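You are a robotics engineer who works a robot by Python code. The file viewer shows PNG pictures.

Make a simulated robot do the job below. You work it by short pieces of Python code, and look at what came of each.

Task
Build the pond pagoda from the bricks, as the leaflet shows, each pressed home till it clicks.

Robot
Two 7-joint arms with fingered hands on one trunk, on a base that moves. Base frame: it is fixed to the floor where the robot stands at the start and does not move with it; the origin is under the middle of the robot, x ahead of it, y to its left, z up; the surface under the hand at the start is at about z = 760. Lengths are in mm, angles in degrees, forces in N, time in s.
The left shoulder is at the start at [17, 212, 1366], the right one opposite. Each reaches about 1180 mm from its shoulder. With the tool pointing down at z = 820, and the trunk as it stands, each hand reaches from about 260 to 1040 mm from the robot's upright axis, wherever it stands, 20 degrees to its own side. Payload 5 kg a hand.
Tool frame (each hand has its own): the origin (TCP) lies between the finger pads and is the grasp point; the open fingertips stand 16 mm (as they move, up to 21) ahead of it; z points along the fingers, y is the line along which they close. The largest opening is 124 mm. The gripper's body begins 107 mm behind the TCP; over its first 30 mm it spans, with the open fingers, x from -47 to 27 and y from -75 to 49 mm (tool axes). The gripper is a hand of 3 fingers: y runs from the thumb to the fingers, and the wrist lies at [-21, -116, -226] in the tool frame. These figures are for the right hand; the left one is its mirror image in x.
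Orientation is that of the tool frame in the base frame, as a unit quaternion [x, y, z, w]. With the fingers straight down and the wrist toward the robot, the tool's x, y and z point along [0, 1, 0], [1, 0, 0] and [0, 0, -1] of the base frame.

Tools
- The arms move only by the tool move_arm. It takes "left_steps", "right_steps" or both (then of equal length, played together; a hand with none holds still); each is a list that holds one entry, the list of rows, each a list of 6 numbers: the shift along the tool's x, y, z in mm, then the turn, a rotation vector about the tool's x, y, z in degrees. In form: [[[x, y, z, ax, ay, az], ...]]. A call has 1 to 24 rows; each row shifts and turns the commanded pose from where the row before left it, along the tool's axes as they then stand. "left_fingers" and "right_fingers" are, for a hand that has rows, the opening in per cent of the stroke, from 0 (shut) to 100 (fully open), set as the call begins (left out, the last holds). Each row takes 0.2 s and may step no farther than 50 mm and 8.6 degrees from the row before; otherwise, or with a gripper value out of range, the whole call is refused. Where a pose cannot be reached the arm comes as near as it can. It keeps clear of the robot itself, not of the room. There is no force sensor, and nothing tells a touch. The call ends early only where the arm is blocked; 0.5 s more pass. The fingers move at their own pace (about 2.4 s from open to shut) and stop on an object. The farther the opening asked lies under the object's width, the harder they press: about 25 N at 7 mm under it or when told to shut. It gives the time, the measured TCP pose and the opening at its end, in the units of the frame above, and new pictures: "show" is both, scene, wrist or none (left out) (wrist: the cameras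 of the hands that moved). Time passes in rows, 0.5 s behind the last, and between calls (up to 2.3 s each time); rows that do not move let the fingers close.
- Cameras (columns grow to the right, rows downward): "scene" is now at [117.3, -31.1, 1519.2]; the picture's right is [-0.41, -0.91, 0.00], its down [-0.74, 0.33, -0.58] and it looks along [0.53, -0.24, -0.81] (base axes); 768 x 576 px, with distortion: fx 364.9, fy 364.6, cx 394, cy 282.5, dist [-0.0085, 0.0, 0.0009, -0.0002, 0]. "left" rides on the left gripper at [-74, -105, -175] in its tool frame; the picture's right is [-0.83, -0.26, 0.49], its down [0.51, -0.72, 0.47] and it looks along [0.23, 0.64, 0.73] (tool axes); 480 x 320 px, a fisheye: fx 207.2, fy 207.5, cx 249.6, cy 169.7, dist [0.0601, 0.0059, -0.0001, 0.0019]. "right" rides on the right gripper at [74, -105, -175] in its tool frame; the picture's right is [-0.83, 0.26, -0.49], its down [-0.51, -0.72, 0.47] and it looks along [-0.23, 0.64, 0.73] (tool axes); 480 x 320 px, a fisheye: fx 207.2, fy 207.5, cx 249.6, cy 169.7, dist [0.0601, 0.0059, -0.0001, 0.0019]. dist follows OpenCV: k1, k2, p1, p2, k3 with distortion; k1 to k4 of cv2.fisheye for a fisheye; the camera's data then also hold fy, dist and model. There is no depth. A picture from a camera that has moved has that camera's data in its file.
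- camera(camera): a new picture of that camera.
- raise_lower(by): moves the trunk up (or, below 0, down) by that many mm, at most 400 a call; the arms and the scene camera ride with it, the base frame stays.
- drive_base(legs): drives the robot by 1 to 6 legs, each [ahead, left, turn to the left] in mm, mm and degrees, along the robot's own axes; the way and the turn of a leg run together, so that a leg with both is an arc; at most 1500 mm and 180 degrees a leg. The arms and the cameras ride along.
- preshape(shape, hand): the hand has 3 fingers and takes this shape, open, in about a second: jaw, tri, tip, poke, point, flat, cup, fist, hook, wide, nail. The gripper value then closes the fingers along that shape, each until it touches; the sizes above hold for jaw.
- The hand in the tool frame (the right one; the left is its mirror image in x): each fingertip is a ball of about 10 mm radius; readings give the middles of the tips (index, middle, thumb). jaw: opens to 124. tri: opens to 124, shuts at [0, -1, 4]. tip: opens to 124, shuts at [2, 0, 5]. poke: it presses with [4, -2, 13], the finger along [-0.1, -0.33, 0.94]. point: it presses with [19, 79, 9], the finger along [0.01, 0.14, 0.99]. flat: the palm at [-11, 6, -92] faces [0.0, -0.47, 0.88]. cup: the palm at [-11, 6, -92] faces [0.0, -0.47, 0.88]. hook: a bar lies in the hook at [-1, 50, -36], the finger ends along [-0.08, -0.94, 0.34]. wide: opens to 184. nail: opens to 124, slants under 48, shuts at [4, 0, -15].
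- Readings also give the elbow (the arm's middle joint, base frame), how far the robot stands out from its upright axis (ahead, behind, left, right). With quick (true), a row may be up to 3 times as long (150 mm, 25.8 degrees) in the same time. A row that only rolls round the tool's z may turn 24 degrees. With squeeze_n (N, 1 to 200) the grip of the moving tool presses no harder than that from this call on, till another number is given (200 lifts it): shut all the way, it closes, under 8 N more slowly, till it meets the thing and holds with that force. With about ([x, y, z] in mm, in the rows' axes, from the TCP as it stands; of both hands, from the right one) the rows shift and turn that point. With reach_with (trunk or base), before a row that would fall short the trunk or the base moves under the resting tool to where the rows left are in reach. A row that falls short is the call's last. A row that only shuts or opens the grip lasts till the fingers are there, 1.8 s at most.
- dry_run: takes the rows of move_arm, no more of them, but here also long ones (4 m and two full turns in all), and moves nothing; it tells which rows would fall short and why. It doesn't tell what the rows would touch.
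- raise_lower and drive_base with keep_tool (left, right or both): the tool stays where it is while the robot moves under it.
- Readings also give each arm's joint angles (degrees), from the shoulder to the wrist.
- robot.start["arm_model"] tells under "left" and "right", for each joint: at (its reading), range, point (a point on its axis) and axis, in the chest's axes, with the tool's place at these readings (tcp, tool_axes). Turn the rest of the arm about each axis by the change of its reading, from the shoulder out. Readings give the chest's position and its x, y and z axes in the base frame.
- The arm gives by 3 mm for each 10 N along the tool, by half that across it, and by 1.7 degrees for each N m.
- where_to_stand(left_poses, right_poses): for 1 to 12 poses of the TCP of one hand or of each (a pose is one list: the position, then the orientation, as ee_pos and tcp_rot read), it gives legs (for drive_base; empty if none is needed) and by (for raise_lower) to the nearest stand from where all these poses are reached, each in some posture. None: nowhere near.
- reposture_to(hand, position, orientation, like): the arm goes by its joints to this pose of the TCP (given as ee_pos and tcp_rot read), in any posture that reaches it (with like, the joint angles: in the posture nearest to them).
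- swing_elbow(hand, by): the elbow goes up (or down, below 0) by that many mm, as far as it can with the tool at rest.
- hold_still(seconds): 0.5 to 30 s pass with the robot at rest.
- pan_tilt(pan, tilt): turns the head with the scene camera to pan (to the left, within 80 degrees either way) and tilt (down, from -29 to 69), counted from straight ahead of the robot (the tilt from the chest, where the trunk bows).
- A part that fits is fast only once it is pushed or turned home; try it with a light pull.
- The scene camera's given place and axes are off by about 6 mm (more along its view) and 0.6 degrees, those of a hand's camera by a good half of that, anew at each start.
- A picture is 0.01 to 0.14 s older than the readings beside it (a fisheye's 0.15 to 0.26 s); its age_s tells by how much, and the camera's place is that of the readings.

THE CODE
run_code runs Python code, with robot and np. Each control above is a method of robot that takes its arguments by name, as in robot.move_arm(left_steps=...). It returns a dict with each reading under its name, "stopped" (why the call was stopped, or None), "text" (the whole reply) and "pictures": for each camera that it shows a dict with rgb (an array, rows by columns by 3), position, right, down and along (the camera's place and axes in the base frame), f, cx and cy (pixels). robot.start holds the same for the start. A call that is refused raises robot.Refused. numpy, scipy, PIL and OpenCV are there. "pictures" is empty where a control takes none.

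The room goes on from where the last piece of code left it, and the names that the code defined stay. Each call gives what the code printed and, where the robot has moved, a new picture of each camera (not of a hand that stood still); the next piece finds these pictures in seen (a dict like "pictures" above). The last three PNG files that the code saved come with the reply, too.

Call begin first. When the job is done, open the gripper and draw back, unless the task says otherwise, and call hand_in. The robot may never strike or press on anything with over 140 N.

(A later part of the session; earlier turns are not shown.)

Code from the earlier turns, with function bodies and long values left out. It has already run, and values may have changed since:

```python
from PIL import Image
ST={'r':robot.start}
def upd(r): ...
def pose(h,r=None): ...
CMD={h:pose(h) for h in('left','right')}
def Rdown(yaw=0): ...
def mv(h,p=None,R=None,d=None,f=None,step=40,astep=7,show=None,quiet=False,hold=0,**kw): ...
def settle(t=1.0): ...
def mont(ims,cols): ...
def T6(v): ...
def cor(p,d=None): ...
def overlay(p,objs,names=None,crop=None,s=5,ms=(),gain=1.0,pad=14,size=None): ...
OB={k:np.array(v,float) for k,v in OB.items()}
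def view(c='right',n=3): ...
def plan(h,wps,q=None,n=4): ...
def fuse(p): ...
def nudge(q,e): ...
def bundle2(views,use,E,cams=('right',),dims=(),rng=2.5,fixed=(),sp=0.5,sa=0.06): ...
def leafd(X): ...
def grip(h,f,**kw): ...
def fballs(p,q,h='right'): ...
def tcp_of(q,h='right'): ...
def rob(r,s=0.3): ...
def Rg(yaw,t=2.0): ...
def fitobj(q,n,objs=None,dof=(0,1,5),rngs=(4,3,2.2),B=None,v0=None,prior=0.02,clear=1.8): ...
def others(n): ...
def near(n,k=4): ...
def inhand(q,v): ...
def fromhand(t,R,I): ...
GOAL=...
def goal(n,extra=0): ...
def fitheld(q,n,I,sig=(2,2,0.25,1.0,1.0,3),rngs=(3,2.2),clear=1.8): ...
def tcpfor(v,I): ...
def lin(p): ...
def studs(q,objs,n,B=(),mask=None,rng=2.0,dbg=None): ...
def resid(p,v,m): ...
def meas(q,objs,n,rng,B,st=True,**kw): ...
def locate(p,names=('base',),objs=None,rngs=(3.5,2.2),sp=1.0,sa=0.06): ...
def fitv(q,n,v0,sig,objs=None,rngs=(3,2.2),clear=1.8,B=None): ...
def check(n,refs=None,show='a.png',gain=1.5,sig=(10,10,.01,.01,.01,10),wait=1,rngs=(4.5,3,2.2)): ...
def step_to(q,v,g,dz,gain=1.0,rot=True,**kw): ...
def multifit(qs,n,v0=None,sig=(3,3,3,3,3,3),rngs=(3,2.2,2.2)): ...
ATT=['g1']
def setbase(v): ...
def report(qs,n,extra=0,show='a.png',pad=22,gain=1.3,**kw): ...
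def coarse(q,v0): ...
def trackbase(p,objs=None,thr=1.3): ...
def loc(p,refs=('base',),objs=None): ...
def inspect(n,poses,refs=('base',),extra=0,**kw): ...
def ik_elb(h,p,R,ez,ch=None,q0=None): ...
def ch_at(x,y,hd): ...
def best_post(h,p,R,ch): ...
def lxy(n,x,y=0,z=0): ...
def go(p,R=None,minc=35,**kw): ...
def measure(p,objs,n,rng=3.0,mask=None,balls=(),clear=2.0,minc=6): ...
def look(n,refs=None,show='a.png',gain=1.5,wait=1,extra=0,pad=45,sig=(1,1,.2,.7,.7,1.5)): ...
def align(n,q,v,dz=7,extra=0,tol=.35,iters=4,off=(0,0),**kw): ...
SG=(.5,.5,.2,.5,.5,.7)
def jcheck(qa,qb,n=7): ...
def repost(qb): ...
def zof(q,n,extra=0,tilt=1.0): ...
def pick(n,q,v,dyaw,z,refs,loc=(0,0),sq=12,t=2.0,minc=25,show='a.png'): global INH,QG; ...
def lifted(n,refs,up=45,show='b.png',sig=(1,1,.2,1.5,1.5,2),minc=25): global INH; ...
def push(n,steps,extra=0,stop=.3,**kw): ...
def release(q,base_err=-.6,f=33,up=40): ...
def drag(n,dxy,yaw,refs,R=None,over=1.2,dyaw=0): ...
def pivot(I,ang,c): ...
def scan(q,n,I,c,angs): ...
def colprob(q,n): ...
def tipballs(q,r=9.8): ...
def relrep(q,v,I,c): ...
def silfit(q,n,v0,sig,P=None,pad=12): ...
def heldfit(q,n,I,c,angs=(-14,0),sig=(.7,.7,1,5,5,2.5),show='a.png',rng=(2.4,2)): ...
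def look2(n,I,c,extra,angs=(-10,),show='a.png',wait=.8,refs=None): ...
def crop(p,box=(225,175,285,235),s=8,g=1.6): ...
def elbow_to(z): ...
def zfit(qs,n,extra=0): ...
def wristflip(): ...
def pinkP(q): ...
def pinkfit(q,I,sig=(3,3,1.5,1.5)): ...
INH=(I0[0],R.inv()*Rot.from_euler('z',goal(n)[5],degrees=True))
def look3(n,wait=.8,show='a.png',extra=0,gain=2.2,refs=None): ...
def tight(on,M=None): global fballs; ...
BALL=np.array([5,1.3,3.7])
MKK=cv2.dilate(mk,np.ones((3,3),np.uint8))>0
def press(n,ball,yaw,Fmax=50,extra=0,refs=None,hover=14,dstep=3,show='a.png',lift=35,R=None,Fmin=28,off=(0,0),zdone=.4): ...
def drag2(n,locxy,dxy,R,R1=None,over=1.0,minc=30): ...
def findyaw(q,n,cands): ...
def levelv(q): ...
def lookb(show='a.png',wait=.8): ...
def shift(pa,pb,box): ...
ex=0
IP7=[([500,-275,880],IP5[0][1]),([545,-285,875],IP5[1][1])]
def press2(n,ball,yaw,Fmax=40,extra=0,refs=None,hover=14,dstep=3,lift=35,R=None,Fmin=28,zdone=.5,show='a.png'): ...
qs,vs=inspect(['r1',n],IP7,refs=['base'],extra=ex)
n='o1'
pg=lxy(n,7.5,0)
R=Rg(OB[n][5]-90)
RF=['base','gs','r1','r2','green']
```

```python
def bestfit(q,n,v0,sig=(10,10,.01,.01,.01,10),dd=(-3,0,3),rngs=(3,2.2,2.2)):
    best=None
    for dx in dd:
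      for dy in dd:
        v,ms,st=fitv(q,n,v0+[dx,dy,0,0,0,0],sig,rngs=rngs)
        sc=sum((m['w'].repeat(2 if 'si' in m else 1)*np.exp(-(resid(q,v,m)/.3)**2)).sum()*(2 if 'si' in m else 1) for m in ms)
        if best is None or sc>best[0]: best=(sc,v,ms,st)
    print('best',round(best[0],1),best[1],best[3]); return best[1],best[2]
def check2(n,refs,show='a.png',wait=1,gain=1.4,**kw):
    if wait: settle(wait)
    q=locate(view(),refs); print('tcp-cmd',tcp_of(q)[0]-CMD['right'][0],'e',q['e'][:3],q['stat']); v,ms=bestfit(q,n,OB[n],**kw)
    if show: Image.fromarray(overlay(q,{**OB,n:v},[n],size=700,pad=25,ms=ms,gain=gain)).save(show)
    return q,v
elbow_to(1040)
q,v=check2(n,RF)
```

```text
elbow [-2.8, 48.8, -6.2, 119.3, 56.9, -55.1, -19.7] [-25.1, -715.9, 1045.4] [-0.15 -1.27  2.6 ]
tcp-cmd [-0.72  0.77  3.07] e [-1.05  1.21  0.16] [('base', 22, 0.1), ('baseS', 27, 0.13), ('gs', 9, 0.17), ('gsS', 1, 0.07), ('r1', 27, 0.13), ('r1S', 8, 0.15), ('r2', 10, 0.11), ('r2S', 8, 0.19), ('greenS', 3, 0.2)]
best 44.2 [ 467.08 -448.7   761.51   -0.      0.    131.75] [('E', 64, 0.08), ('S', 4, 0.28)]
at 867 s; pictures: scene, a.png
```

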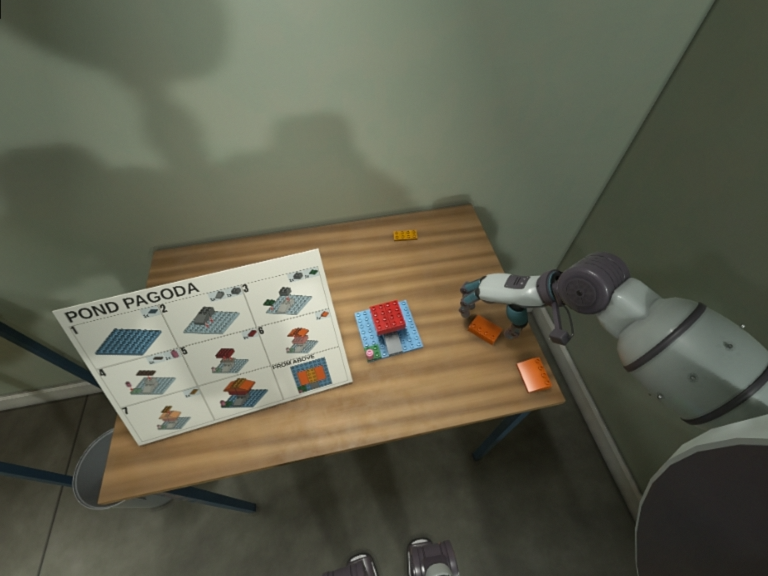

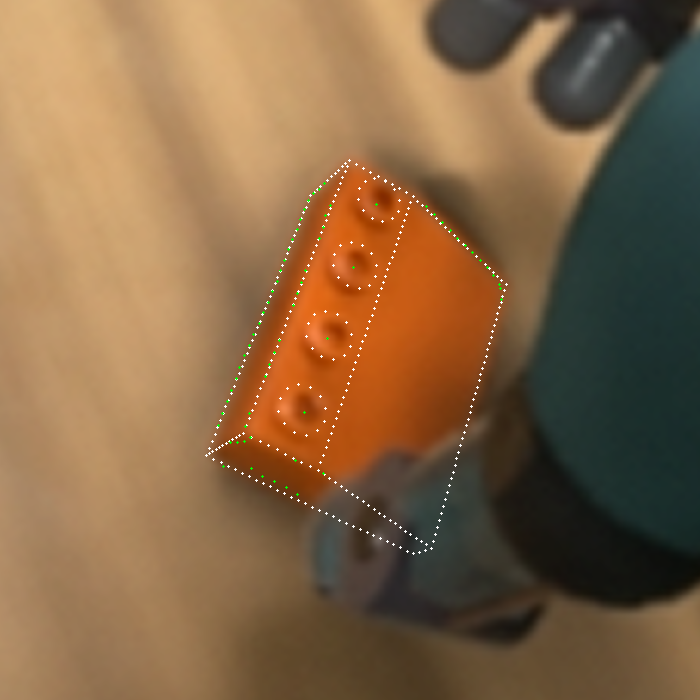

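```python
q,v=pick(n,q,v,-90,779.5,RF,sq=12,loc=(7.5,0))
q,v=lifted(n,RF,up=45)
```

```text
(253, 'fing', 'wall', 226, 'table', 175) [-28.1, -700.3, 1031.4]
tcp [ 461.68 -442.97  780.27] -cmd [-1.12  0.91  3.83] e [-0.19 -0.24 -0.26] [('base', 19, 0.09), ('baseS', 27, 0.17), ('gs', 12, 0.22), ('gsS', 2, 0.2), ('r1', 36, 0.11), ('r1S', 8, 0.12), ('r2', 13, 0.16), ('r2S', 8, 0.22), ('green', 2, 0.23), ('greenS', 3, 0.12)] 
   o1 [ 467.05 -448.58  761.51   -0.      0.    131.92] moved [-0.03  0.12 -0.    0.    0.    0.18] [('E', 62, 0.07), ('S', 4, 0.23)]
aim err [-0.4   0.14  0.77]
56.5 [[12.0, 37.8, 5.2], [-12.8, 36.7, 4.6], [-0.6, -40.7, 3.2]]
tcp [ 461.65 -442.98  780.62] -cmd [-1.16  0.89  4.18] e [-0.25 -0.18 -0.06] [('base', 18, 0.1), ('baseS', 27, 0.18), ('gs', 12, 0.2), ('gsS', 2, 0.24), ('r1', 35, 0.09), ('r1S', 8, 0.14), ('r2', 13, 0.15), ('r2S', 8, 0.16), ('green', 2, 0.26), ('greenS', 3, 0.13)] 
   o1 [ 466.   -449.2   761.52    0.01   -0.15  132.16] moved [-1.08 -0.5   0.01  0.01 -0.15  0.41] [('E', 52, 0.07), ('S', 4, 0.17)]
in hand [-7.51 -1.52 19.07]
    (251, 'fing', 'wall', 211, 'table', 208) [-23.9, -715.2, 1048.6]
slip [-0.02 -0.06  0.03 -0.03 -1.19 -0.03] pose [ 466.55 -448.43  805.98   -0.04   -1.43  132.12] [('E', 51, 0.07), ('S', 4, 0.1)] 56.5
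at 875 s; pictures: scene, right, a.png, b.png
```

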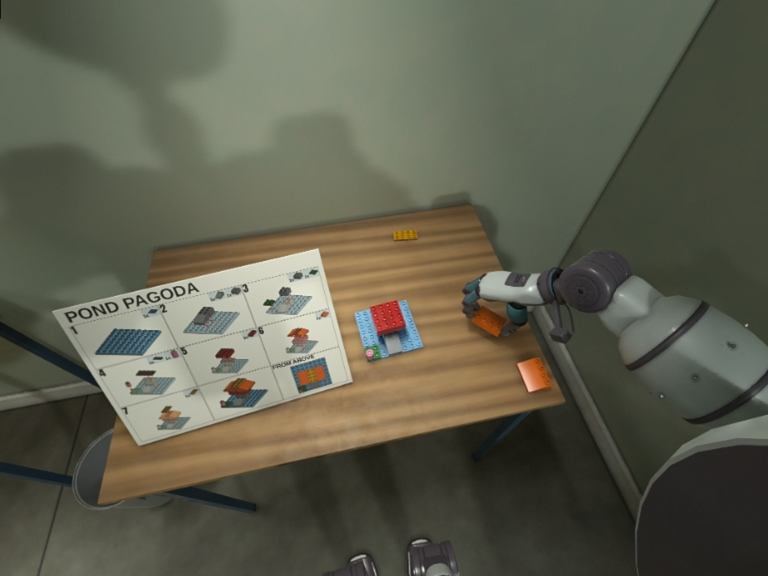

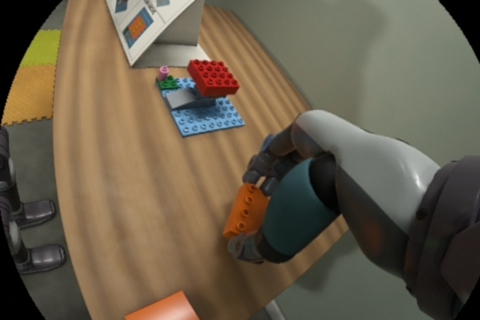

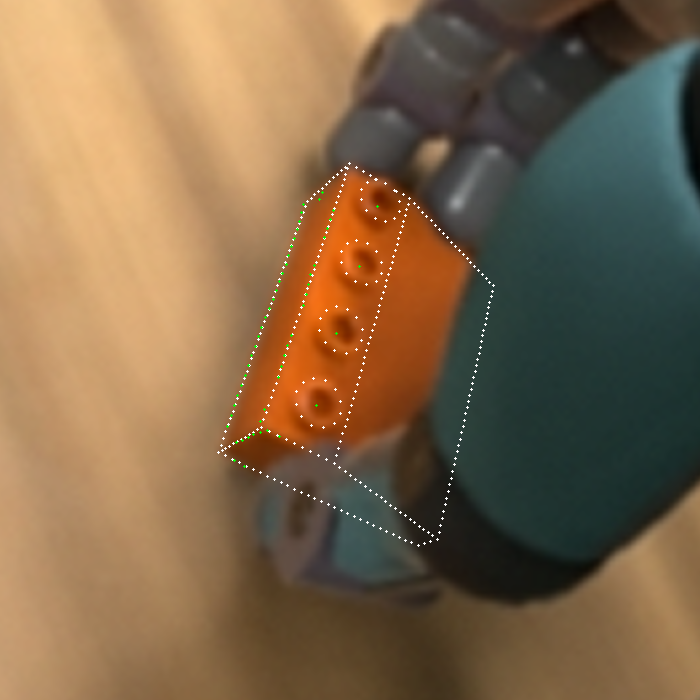

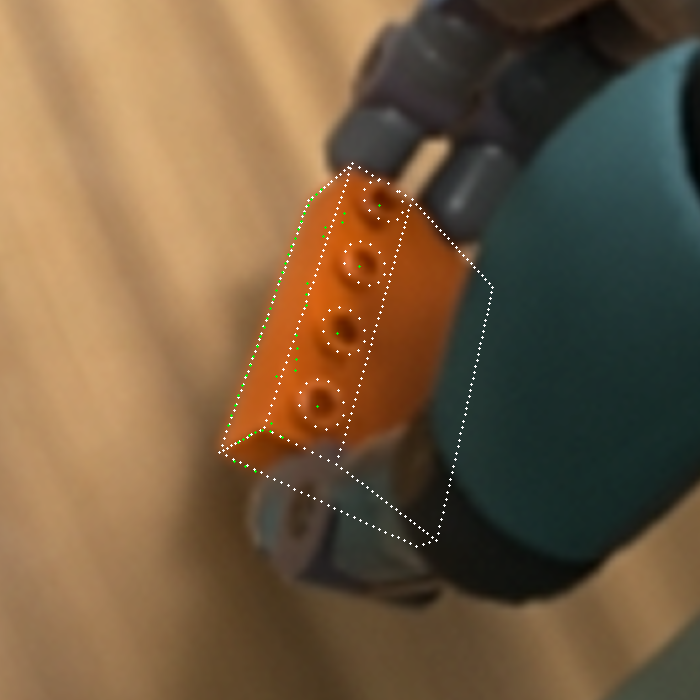

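```python
ex=0; tg,Rt=tcpfor(goal(n,ex),INH); print(tg)
plan('right',[([480,-400,890],Rg(30)),(tg+[0,0,35],Rt),(tg,Rt)])
go([480,-400,890],Rg(30),step=15,astep=5,quiet=True)
go(tg+[0,0,35],Rt,step=15,astep=5,quiet=True)
q,v=look(n,extra=ex,sig=(1,1,.2,1.5,1.5,1.5))
```

```text
[ 514.86 -246.16  850.99]
[ 480. -400.  890.] q [  2.  43.  -6. 129.  43. -67.   1.] e 0.0 elb [   0. -679. 1012.] end (223, 'fing', 'wall', 246, 'table', 234) worst (223, 'fing')
[ 514.86 -246.16  885.99] q [ 12.  18. -23. 129.   2. -87.  25.] e 0.0 elb [  61. -490.  907.] end (96, 'hand', 'wall', 286, 'table', 172) worst (96, 'hand')
[ 514.86 -246.16  850.99] q [ 10.  18. -23. 126.   1. -82.  26.] e 0.0 elb [  44. -492.  906.] end (94, 'hand', 'wall', 286, 'table', 154) worst (94, 'hand')
    (223, 'fing', 'wall', 242, 'table', 236) [0.6, -680.8, 1012.6]
    (96, 'hand', 'wall', 286, 'table', 174) [66.0, -496.5, 910.1]
tcp-cmd [-0.18  0.26  2.99] e [-0.34  0.72  0.36] [('base', 23, 0.15), ('baseS', 18, 0.14), ('gs', 14, 0.03), ('green', 5, 0.31), ('greenS', 2, 0.13), ('pinkS', 1, 0.26), ('r1', 14, 0.15), ('r1S', 1, 0.44), ('r2', 14, 0.08), ('r2S', 8, 0.28)] 
   slip [-0.14  0.01  0.   -0.03 -1.56  0.08] [('E', 31, 0.06), ('S', 3, 0.3)] | OFF [-0.25  0.28 37.98 -0.2  -1.59  0.22] w 56.5
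at 880 s; pictures: scene, right, a.png
```

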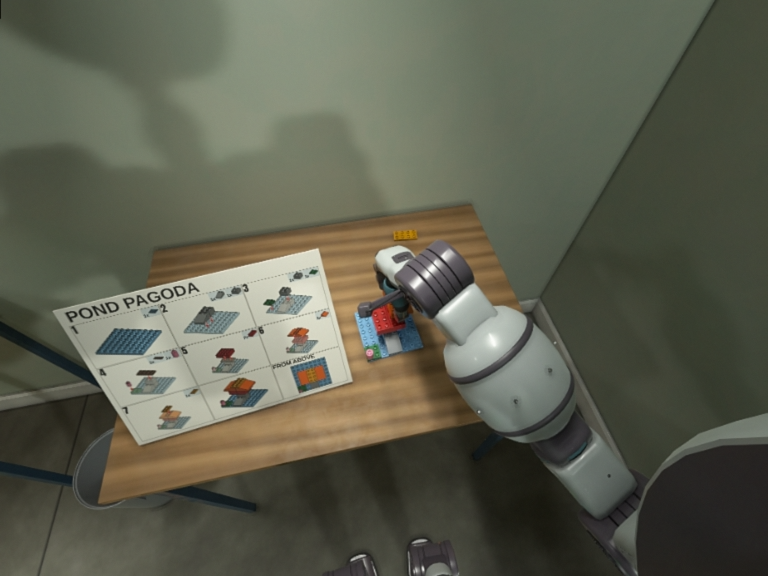

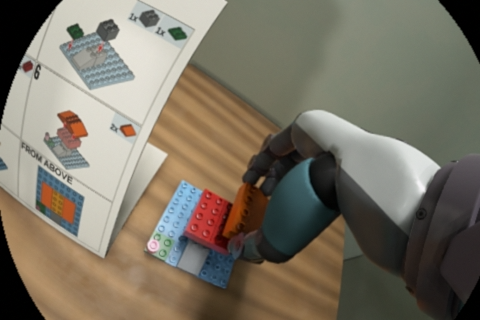

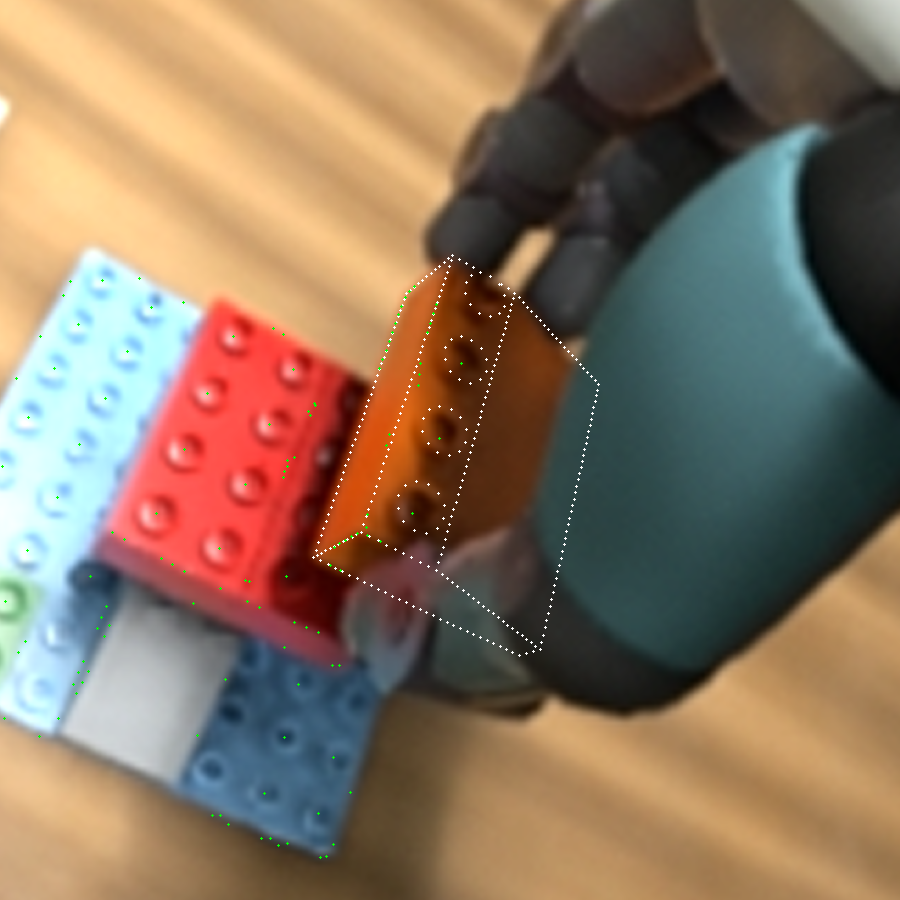

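```python
INH=inhand(q,v); print(INH[0])
step_to(q,v,goal(n,ex),16,rot=True); q,v=look(n,extra=ex,sig=SG,show=None)
q,v=align(n,q,v,dz=6.5,extra=ex,sig=SG,tol=.5)
```

```text
[-7.49 -1.66 19.06]
tcp-cmd [-0.04  1.59  2.67] e [-0.48  0.08  0.18] [('base', 36, 0.09), ('baseS', 17, 0.16), ('gs', 15, 0.05), ('green', 8, 0.2), ('greenS', 2, 0.06), ('pink', 1, 0.4), ('pinkS', 1, 0.29), ('r1', 9, 0.11), ('r2', 14, 0.14), ('r2S', 7, 0.22)] 
   slip [0.26 0.   0.04 0.09 0.42 0.01] [('E', 41, 0.09), ('S', 3, 0.13)] | OFF [ 0.44  1.26 15.75  0.02  0.68  0.03] w 56.5
tcp-cmd [0.06 1.73 3.1 ] e [ 0.    0.64 -0.27] [('base', 38, 0.1), ('baseS', 17, 0.09), ('gs', 16, 0.04), ('green', 9, 0.28), ('greenS', 2, 0.04), ('pinkS', 1, 0.47), ('r1', 8, 0.06), ('r2', 14, 0.06), ('r2S', 8, 0.13)] 
   slip [-0.03  0.05 -0.    0.07  0.1   0.06] [('E', 28, 0.12), ('S', 3, 0.07)] | OFF [-0.18  0.19  6.88 -0.02  0.3   0.08] w 56.5
at 884 s; pictures: scene, right, a.png
```

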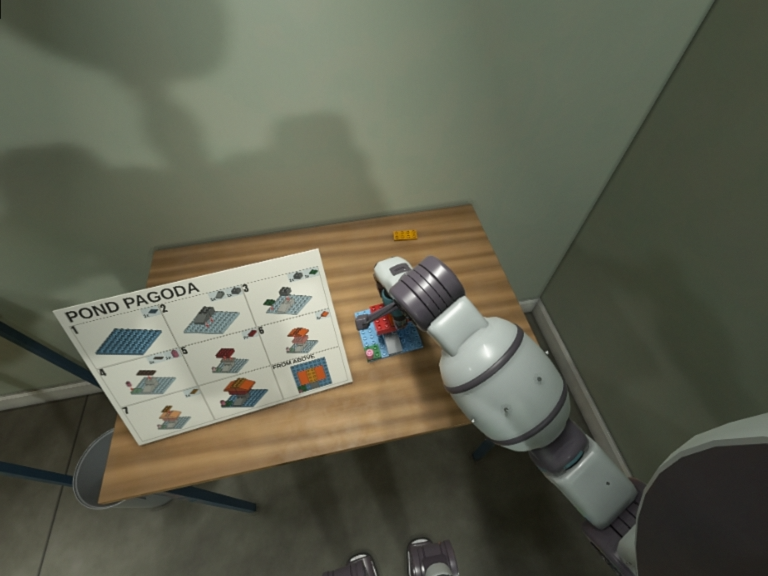

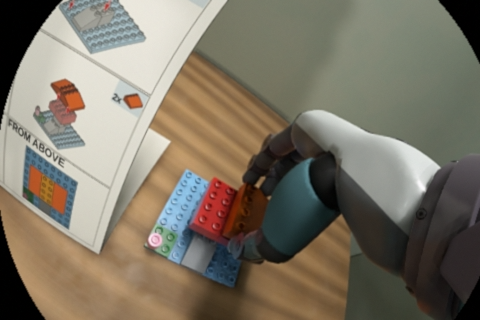

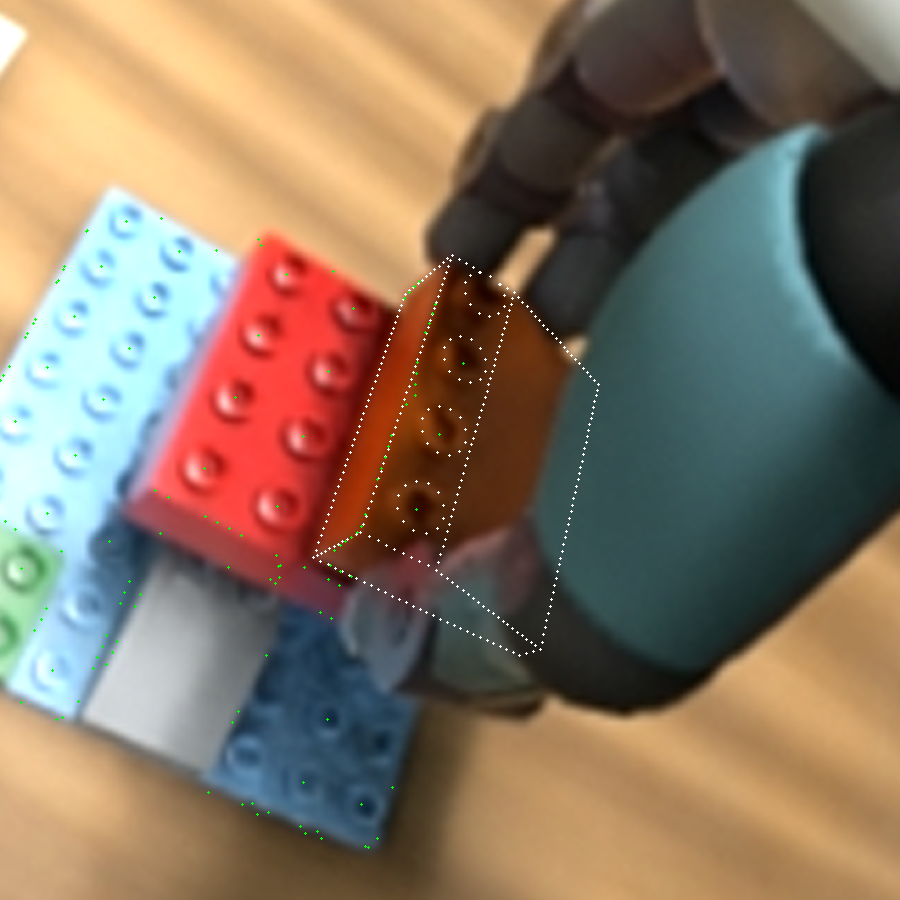

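```python
err0=tcp_of(q)[0]-CMD['right'][0]
q,v=push(n,[4.7],extra=ex,show=None); print('F',(tcp_of(q)[0]-CMD['right'][0]-err0)*3.33)
r=grip('right',0,squeeze_n=30)
for i in range(7):
    q,v=push(n,[2],extra=ex,show='a.png'); F=(tcp_of(q)[0]-CMD['right'][0]-err0)*3.33; print('F',F)
    if F[2]>32: break
```

```text
tcp-cmd [-0.14  0.75  5.23] e [ 0.31  0.39 -0.11] [('base', 36, 0.11), ('baseS', 16, 0.11), ('gs', 16, 0.04), ('green', 7, 0.27), ('greenS', 2, 0.1), ('pink', 1, 0.37), ('pinkS', 1, 0.53), ('r1', 5, 0.09), ('r2', 15, 0.08), ('r2S', 8, 0.11)] 
   slip [-0.12 -0.11 -0.01 -0.06 -0.16  0.09] [('E', 25, 0.08), ('S', 3, 0.19)] | OFF [-0.44 -0.92  4.3  -0.25  0.01  0.04] w 56.5
F [-0.64 -3.24  7.11]
   plate moved [-0.36 -0.61  0.46] (np.int64(13), 16)
tcp-cmd [0.61 1.1  6.01] e [-0.14 -0.08  0.01] [('base', 38, 0.1), ('baseS', 17, 0.13), ('gs', 20, 0.08), ('green', 9, 0.2), ('greenS', 2, 0.27), ('pink', 1, 0.08), ('pinkS', 1, 0.43), ('r1', 7, 0.06), ('r2', 17, 0.08), ('r2S', 8, 0.13)] 
   slip [ 0.05 -0.27  0.02  0.13 -0.16  0.59] [('E', 26, 0.1), ('S', 3, 0.34)] | OFF [ 0.56 -0.09  3.1   0.08 -0.12 -0.1 ] w 54.4
F [ 1.84 -2.07  9.72]
tcp-cmd [0.69 0.99 7.55] e [-0.1  -0.25  0.02] [('base', 37, 0.09), ('baseS', 17, 0.11), ('gs', 18, 0.08), ('green', 8, 0.22), ('greenS', 2, 0.16), ('pink', 1, 0.11), ('pinkS', 1, 0.46), ('r1', 5, 0.04), ('r2', 14, 0.09), ('r2S', 8, 0.15)] 
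   slip [ 0.15 -0.42  0.04  0.17 -0.28  0.63] [('E', 26, 0.12), ('S', 3, 0.31)] | OFF [ 0.74 -0.35  2.66  0.18 -0.27  0.06] w 54.8
F [ 2.1  -2.46 14.84]
tcp-cmd [0.66 1.02 9.54] e [-0.01  0.53 -0.31] [('base', 38, 0.09), ('baseS', 16, 0.11), ('gs', 18, 0.05), ('green', 9, 0.22), ('greenS', 2, 0.18), ('pink', 1, 0.1), ('pinkS', 1, 0.45), ('r1', 6, 0.05), ('r2', 15, 0.11), ('r2S', 8, 0.17)] 
   slip [ 0.25 -0.49  0.08  0.04 -0.41  0.64] [('E', 27, 0.1), ('S', 3, 0.36)] | OFF [ 0.83 -0.4   2.68  0.01 -0.37  0.09] w 54.8
F [ 2.03 -2.34 21.45]
tcp-cmd [ 0.73  1.06 11.18] e [-0.03  0.55 -0.23] [('base', 38, 0.11), ('baseS', 17, 0.12), ('gs', 20, 0.06), ('green', 9, 0.25), ('greenS', 2, 0.2), ('pink', 1, 0.07), ('pinkS', 1, 0.48), ('r1', 5, 0.05), ('r2', 17, 0.09), ('r2S', 8, 0.14)] 
   slip [ 0.29 -0.49  0.07  0.15 -0.43  0.54] [('E', 28, 0.11), ('S', 3, 0.4)] | OFF [ 0.95 -0.36  2.31  0.09 -0.39 -0.01] w 55.0
F [ 2.24 -2.23 26.91]
tcp-cmd [ 0.92  1.24 11.98] e [-0.3   0.75  0.17] [('base', 38, 0.09), ('baseS', 17, 0.11), ('gs', 21, 0.09), ('green', 9, 0.25), ('greenS', 2, 0.1), ('pink', 1, 0.08), ('pinkS', 1, 0.46), ('r1', 7, 0.08), ('r2', 18, 0.07), ('r2S', 7, 0.05)] 
   slip [ 0.39 -0.81  0.11  0.22 -0.56  0.58] [('E', 26, 0.14), ('S', 3, 0.37)] | OFF [ 1.3  -0.48  1.14 -0.06 -0.55 -0.01] w 54.9
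F [ 2.88 -1.62 29.58]
tcp-cmd [ 0.32  1.19 12.1 ] e [-0.4  -0.62 -0.09] [('base', 36, 0.08), ('baseS', 17, 0.11), ('gs', 20, 0.08), ('green', 9, 0.19), ('greenS', 2, 0.13), ('pink', 1, 0.29), ('pinkS', 1, 0.46), ('r1', 6, 0.13), ('r2', 27, 0.09), ('r2S', 7, 0.16)] 
   slip [ 0.69 -0.83  0.11  0.44 -0.62  0.33] [('E', 23, 0.14), ('S', 3, 0.2)] | OFF [ 0.99 -0.55 -0.73  0.17 -0.63 -0.33] w 54.9
F [ 0.89 -1.8  29.98]
tcp-cmd [ 0.57  1.08 13.69] e [-0.33 -0.77 -0.26] [('base', 37, 0.07), ('baseS', 17, 0.1), ('gs', 19, 0.07), ('green', 10, 0.21), ('greenS', 2, 0.16), ('pink', 1, 0.27), ('pinkS', 1, 0.5), ('r1', 6, 0.11), ('r2', 24, 0.1), ('r2S', 7, 0.15)] 
   slip [ 0.73 -0.81  0.11  0.44 -0.63  0.46] [('E', 21, 0.16), ('S', 3, 0.12)] | OFF [ 1.29 -0.6  -1.15  0.15 -0.72 -0.12] w 54.9
F [ 1.71 -2.13 35.27]
at 894 s; pictures: scene, right, a.png
```

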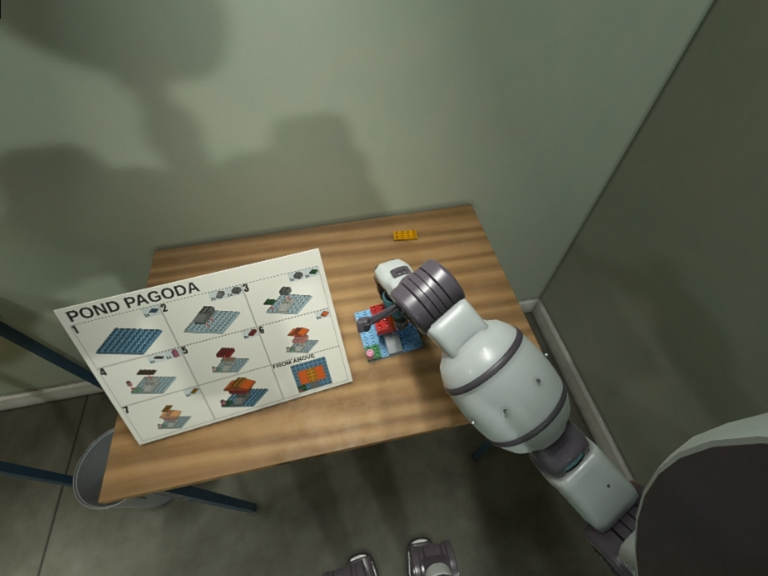

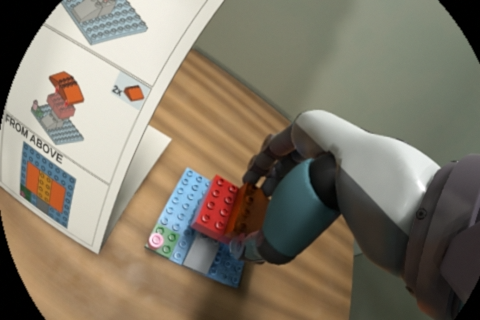

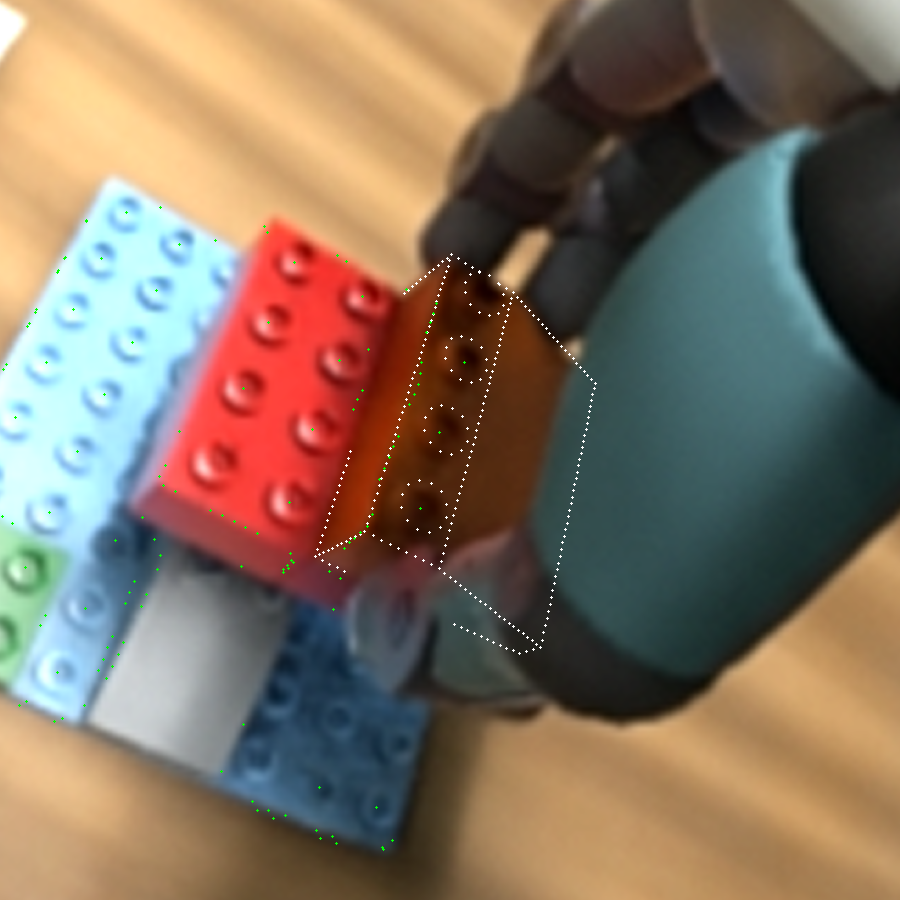

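```python
q,v=push(n,[2],extra=ex,show=None); F=(tcp_of(q)[0]-CMD['right'][0]-err0)*3.33; print('F',F)
def pulltest(n,ez):
    mv('right',d=[0,0,ez],step=2,quiet=True,hold=2); settle(.6); ps=[view()]
    mv('right',d=[0,0,3.5],step=1.5,quiet=True,hold=2); settle(.6); ps.append(view())
    mv('right',d=[0,0,-4.5],step=1.5,quiet=True,hold=2); settle(.6); ps.append(view())
    for p in ps:
        q=cor(fuse(p)); lin(q); t,R=tcp_of(q); o={**OB,n:fromhand(t,R,INH)}
        vb,ms,st=fitv(q,'base',OB['base'],(4,4,4,3,3,3),objs=o,rngs=(3.4,2.6,2.2)); print('tcp',t,'base',vb-OB['base'],st)
pulltest(n,F[2]/3.33-.5)
```

```text
tcp-cmd [ 0.4   1.43 15.41] e [ 0.21 -0.58 -0.05] [('base', 36, 0.12), ('baseS', 17, 0.11), ('gs', 20, 0.08), ('green', 9, 0.21), ('greenS', 2, 0.12), ('pink', 1, 0.18), ('pinkS', 1, 0.46), ('r1', 5, 0.08), ('r2', 23, 0.08), ('r2S', 7, 0.09)] 
   slip [ 0.93 -1.12  0.18  0.38 -0.85  0.6 ] [('E', 21, 0.14), ('S', 3, 0.07)] | OFF [ 1.35 -0.59 -1.35 -0.02 -0.87 -0.11] w 55.1
F [ 1.15 -0.98 41.02]
tcp [ 515.18 -246.41  849.3 ] base [-0.48 -0.45 -0.16 -0.13  0.37  0.05] [('E', 37, 0.13), ('S', 15, 0.06)]
tcp [ 514.57 -247.97  851.38] base [-1.36 -2.23  1.4  -0.77  0.48 -0.04] [('E', 40, 0.11), ('S', 14, 0.06)]
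tcp [ 515.2  -247.91  849.62] base [-0.65 -2.1   0.02 -0.41  0.39 -0.18] [('E', 39, 0.14), ('S', 14, 0.12)]
at 902 s; pictures: scene
```

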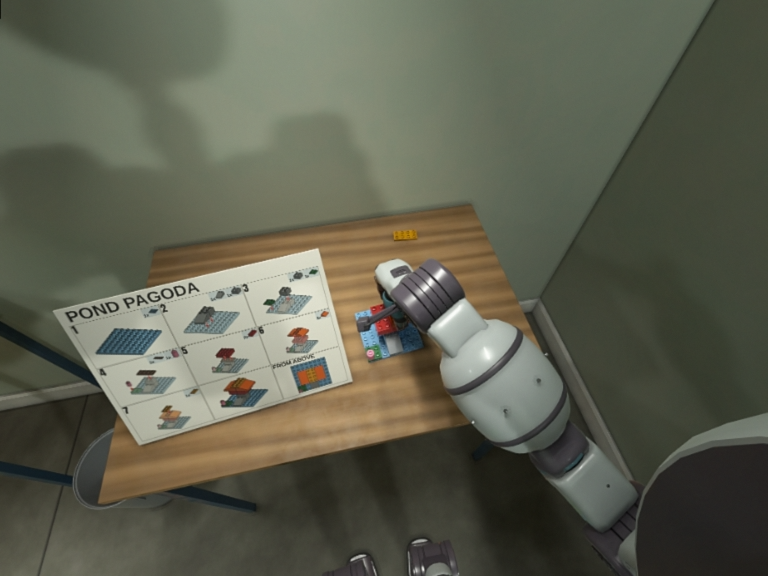

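```python
grip('right',64); settle(.5); print(ST['r']['right_width']); mv('right',d=[0,0,12],step=3,quiet=True); mv('right',d=[0,0,38],step=10,quiet=True)
OB[n]=goal(n,ex); ATT.append(n)
settle(1); p=view(); trackbase(p,thr=.8); q=locate(p,['base','r2','gs']); v=report([q],n,ex); zfit([q],n,ex); print(OB['base'])
```

```text
77.4
o1 off goal [-0.63  0.55  2.26  1.14 -0.02 -0.39] [(50, 0.12), (4, 0.27)]
   o1 z over home 0.89 [(44, 0.11), (4, 0.38)]
[ 512.15 -230.5   761.51    0.      0.      5.4 ]
at 907 s; pictures: scene, right, a.png
```

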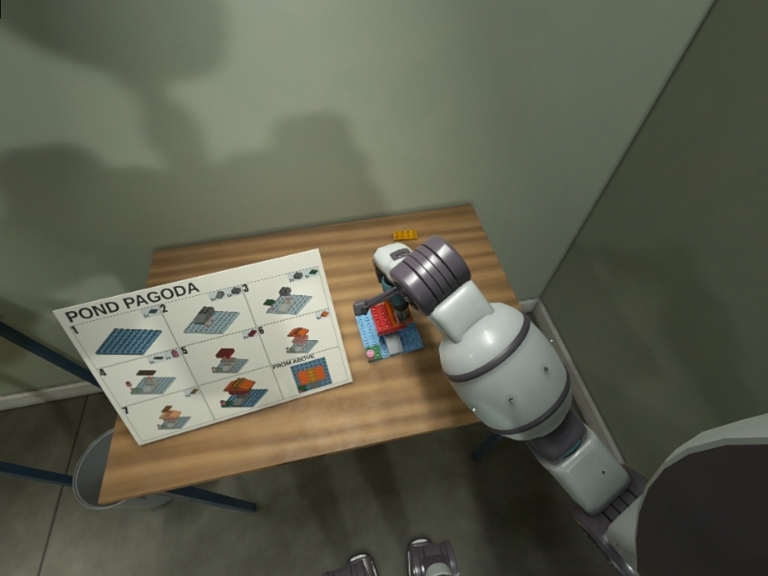

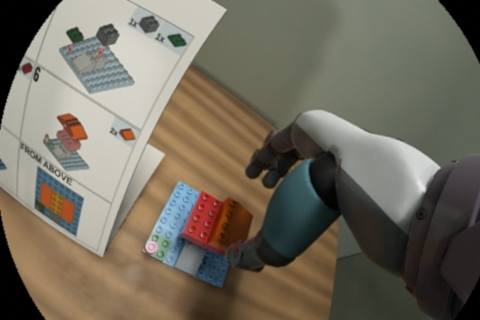

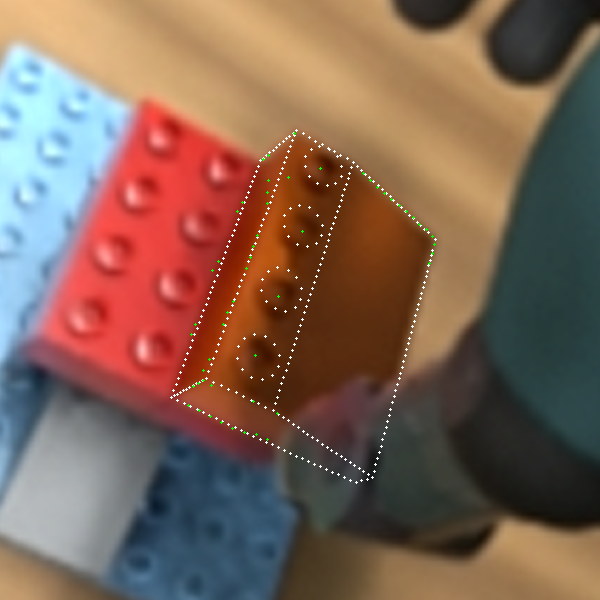

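```python
IP8=[([480,-350,900],Rg(20)),([440,-350,840],Rg(20)),([440,-400,820],Rg(35))]
plan('right',IP8)
mv('right',*IP8[0],step=25,quiet=True)
qs,vs=inspect([n],IP8[1:],refs=['base','gs','r1','r2'],extra=ex); zfit(qs,n,ex); zfit(qs,'r1',0); zfit(qs,'r2',0); print(OB['base'])
```

```text
[ 480. -350.  900.] q [  5.  34. -10. 133.  28. -77.  12.] e 0.0 elb [  13. -618.  962.] end (185, 'fing', 'wall', 307, 'table', 221) worst (119, 'fing')
[ 440. -350.  840.] q [ -4.  33. -10. 132.  23. -68.  11.] e 0.0 elb [ -51. -615.  965.] end (180, 'fing', 'wall', 310, 'table', 207) worst (180, 'fing')
[ 440. -400.  820.] q [ -5.  45.  -8. 126.  43. -57.  -6.] e 0.0 elb [ -42. -692. 1025.] end (213, 'fing', 'wall', 233, 'table', 195) worst (189, 'fing')
   plate moved [-0.65 -3.08  0.12] (np.int64(16), 23)
[(array([ 0.11, -1.25, -0.23]), [('base', 31, 0.11), ('baseS', 19, 0.14), ('gs', 4, 0.04), ('gsS', 2, 0.55), ('r1', 17, 0.26), ('r2', 15, 0.08), ('r2S', 4, 0.09)]), (array([-0.31,  0.17, -0.14]), [('base', 23, 0.07), ('baseS', 24, 0.2), ('gs', 13, 0.1), ('gsS', 2, 0.19), ('r1', 22, 0.15), ('r2', 8, 0.2), ('r2S', 1, 0.52)])]
o1 off goal [ 1.54  0.79 -1.11  0.16 -0.18 -0.11] [(54, 0.06), (4, 0.25), (52, 0.07), (4, 0.07)]
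   o1 z over home 0.32 [(66, 0.16), (4, 0.18)]
   o1 z over home 0.03 [(61, 0.05), (4, 0.2)]
   r1 z over home 0.41 [(16, 0.21)]
   r1 z over home 0.3 [(21, 0.12)]
   r2 z over home 0.07 [(15, 0.08), (4, 0.08)]
   r2 z over home 0.62 [(9, 0.1), (1, 0.69)]
[ 511.5  -233.58  761.51    0.      0.      5.52]
at 912 s; pictures: scene, right, a.png
```

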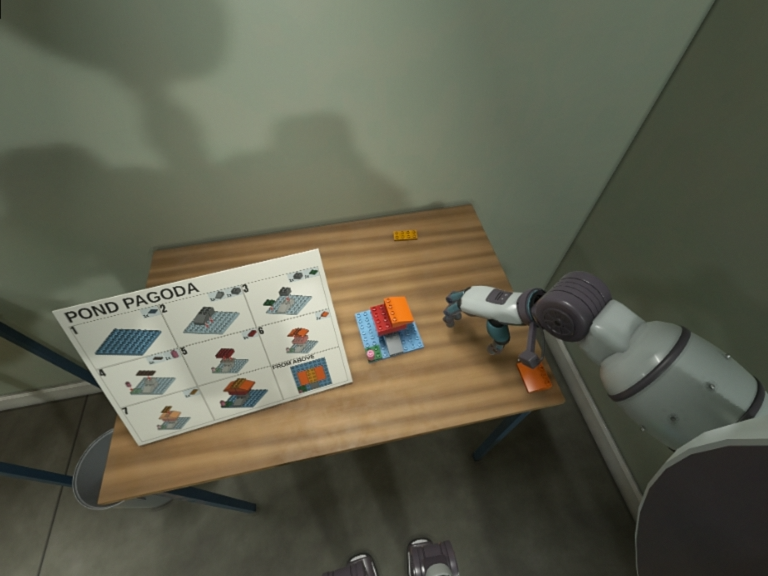

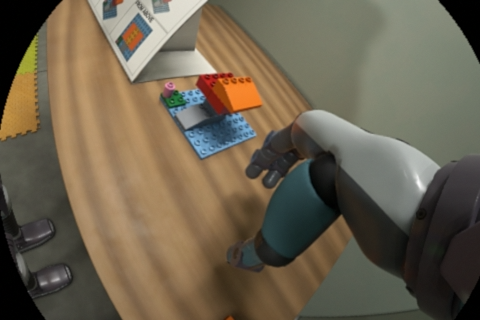

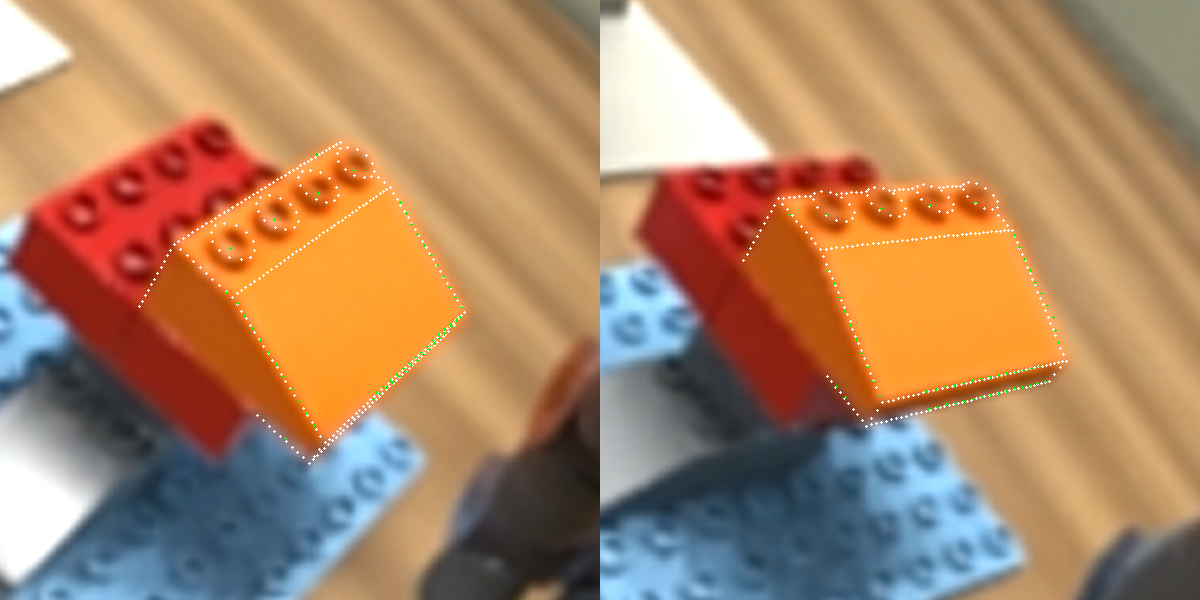

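```python
n='o2'; pg=lxy(n,7.5,0); R=Rg(OB[n][5]+90)
plan('right',[(np.r_[pg[:2],830],R),(np.r_[pg[:2],779],R)])
go(np.r_[pg[:2],830],R,step=25,quiet=True); go(np.r_[pg[:2],815],R,step=12,quiet=True)
RF=['base','gs','r1','o1']
q,v=check2(n,RF,dd=(-5,-2,1,4))
```

```text
[ 344.31 -518.67  830.  ] q [-29.  31.  16. 135.  25. -59.  15.] e 0.0 elb [-216. -614. 1031.] end (372, 'fing', 'wall', 311, 'table', 233) worst (250, 'fing')
[ 344.31 -518.67  779.  ] q [-28.  29.  13. 130.  22. -53.  13.] e 0.0 elb [-218. -598. 1021.] end (367, 'fing', 'wall', 327, 'table', 182) worst (367, 'fing')
    (371, 'fing', 'wall', 300, 'table', 236) [-215.4, -624.7, 1037.2]
    (370, 'fing', 'wall', 304, 'table', 223) [-214.1, -622.3, 1035.8]
tcp-cmd [-0.67  0.19  3.55] e [ 0.31 -0.5  -0.37] [('base', 12, 0.07), ('baseS', 24, 0.15), ('gs', 19, 0.08), ('gsS', 2, 0.42), ('r1', 16, 0.09), ('o1', 54, 0.08), ('o1S', 4, 0.08)]
best 58.3 [ 342.08 -511.91  761.51    0.     -0.    -90.26] [('E', 85, 0.04), ('S', 3, 0.14)]
at 916 s; pictures: scene, right, a.png
```

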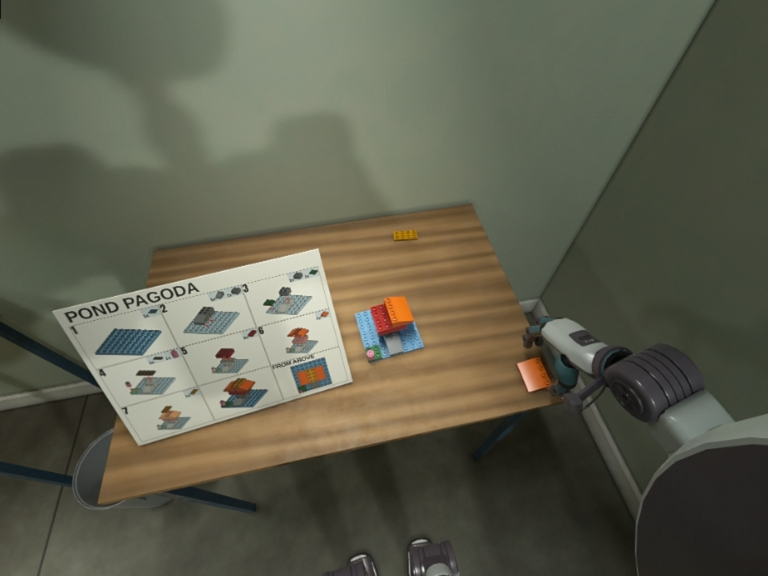

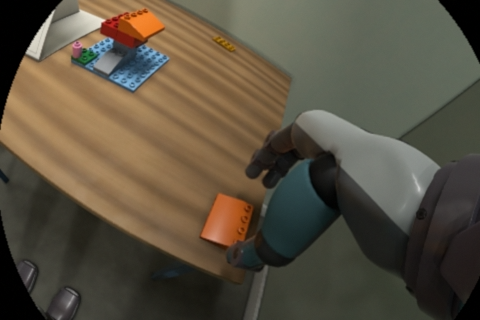

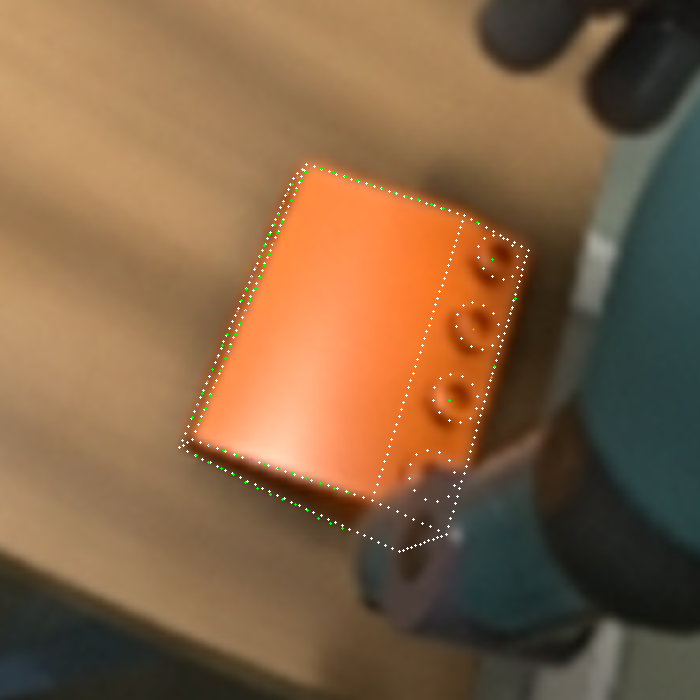

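```python
q,v=pick(n,q,v,90,779.3,RF,sq=12,loc=(6.3,0))
q,v=lifted(n,RF,up=45)
```

```text
(367, 'fing', 'wall', 314, 'table', 182) [-215.1, -610.5, 1028.1]
tcp [ 343.03 -518.75  779.02] -cmd [ 0.31 -0.34  3.28] e [ 0.4  -0.63 -0.23] [('base', 35, 0.1), ('baseS', 25, 0.24), ('gs', 17, 0.04), ('gsS', 1, 0.71), ('r1', 23, 0.1), ('o1', 45, 0.08)] 
   o2 [ 342.46 -511.11  761.51    0.      0.    -90.36] moved [ 0.38  0.8   0.    0.    0.   -0.1 ] [('E', 85, 0.02)]
aim err [ 0.98 -0.53 -0.28]
56.7 [[11.7, 38.2, 5.7], [-12.0, 37.2, 5.6], [0.4, -41.2, 4.0]]
tcp [ 343.48 -518.61  778.96] -cmd [ 0.76 -0.21  3.22] e [-0.06 -0.46 -0.66] [('base', 35, 0.13), ('baseS', 24, 0.26), ('gs', 17, 0.02), ('gsS', 2, 0.19), ('r1', 23, 0.11), ('o1', 46, 0.1)] 
   o2 [ 342.64 -511.06  761.51   -0.34    0.02  -90.54] moved [ 0.57  0.85  0.   -0.34  0.02 -0.28] [('E', 72, 0.02)]
in hand [ 7.62 -1.51 17.37]
    (371, 'fing', 'wall', 300, 'table', 228) [-216.3, -625.4, 1040.2]
slip [-0.21 -0.21 -0.01 -0.3  -0.42  0.11] pose [ 341.73 -512.15  806.99   -0.68   -0.4   -90.33] [('E', 25, 0.02)] 56.4
at 924 s; pictures: scene, right, a.png, b.png
```

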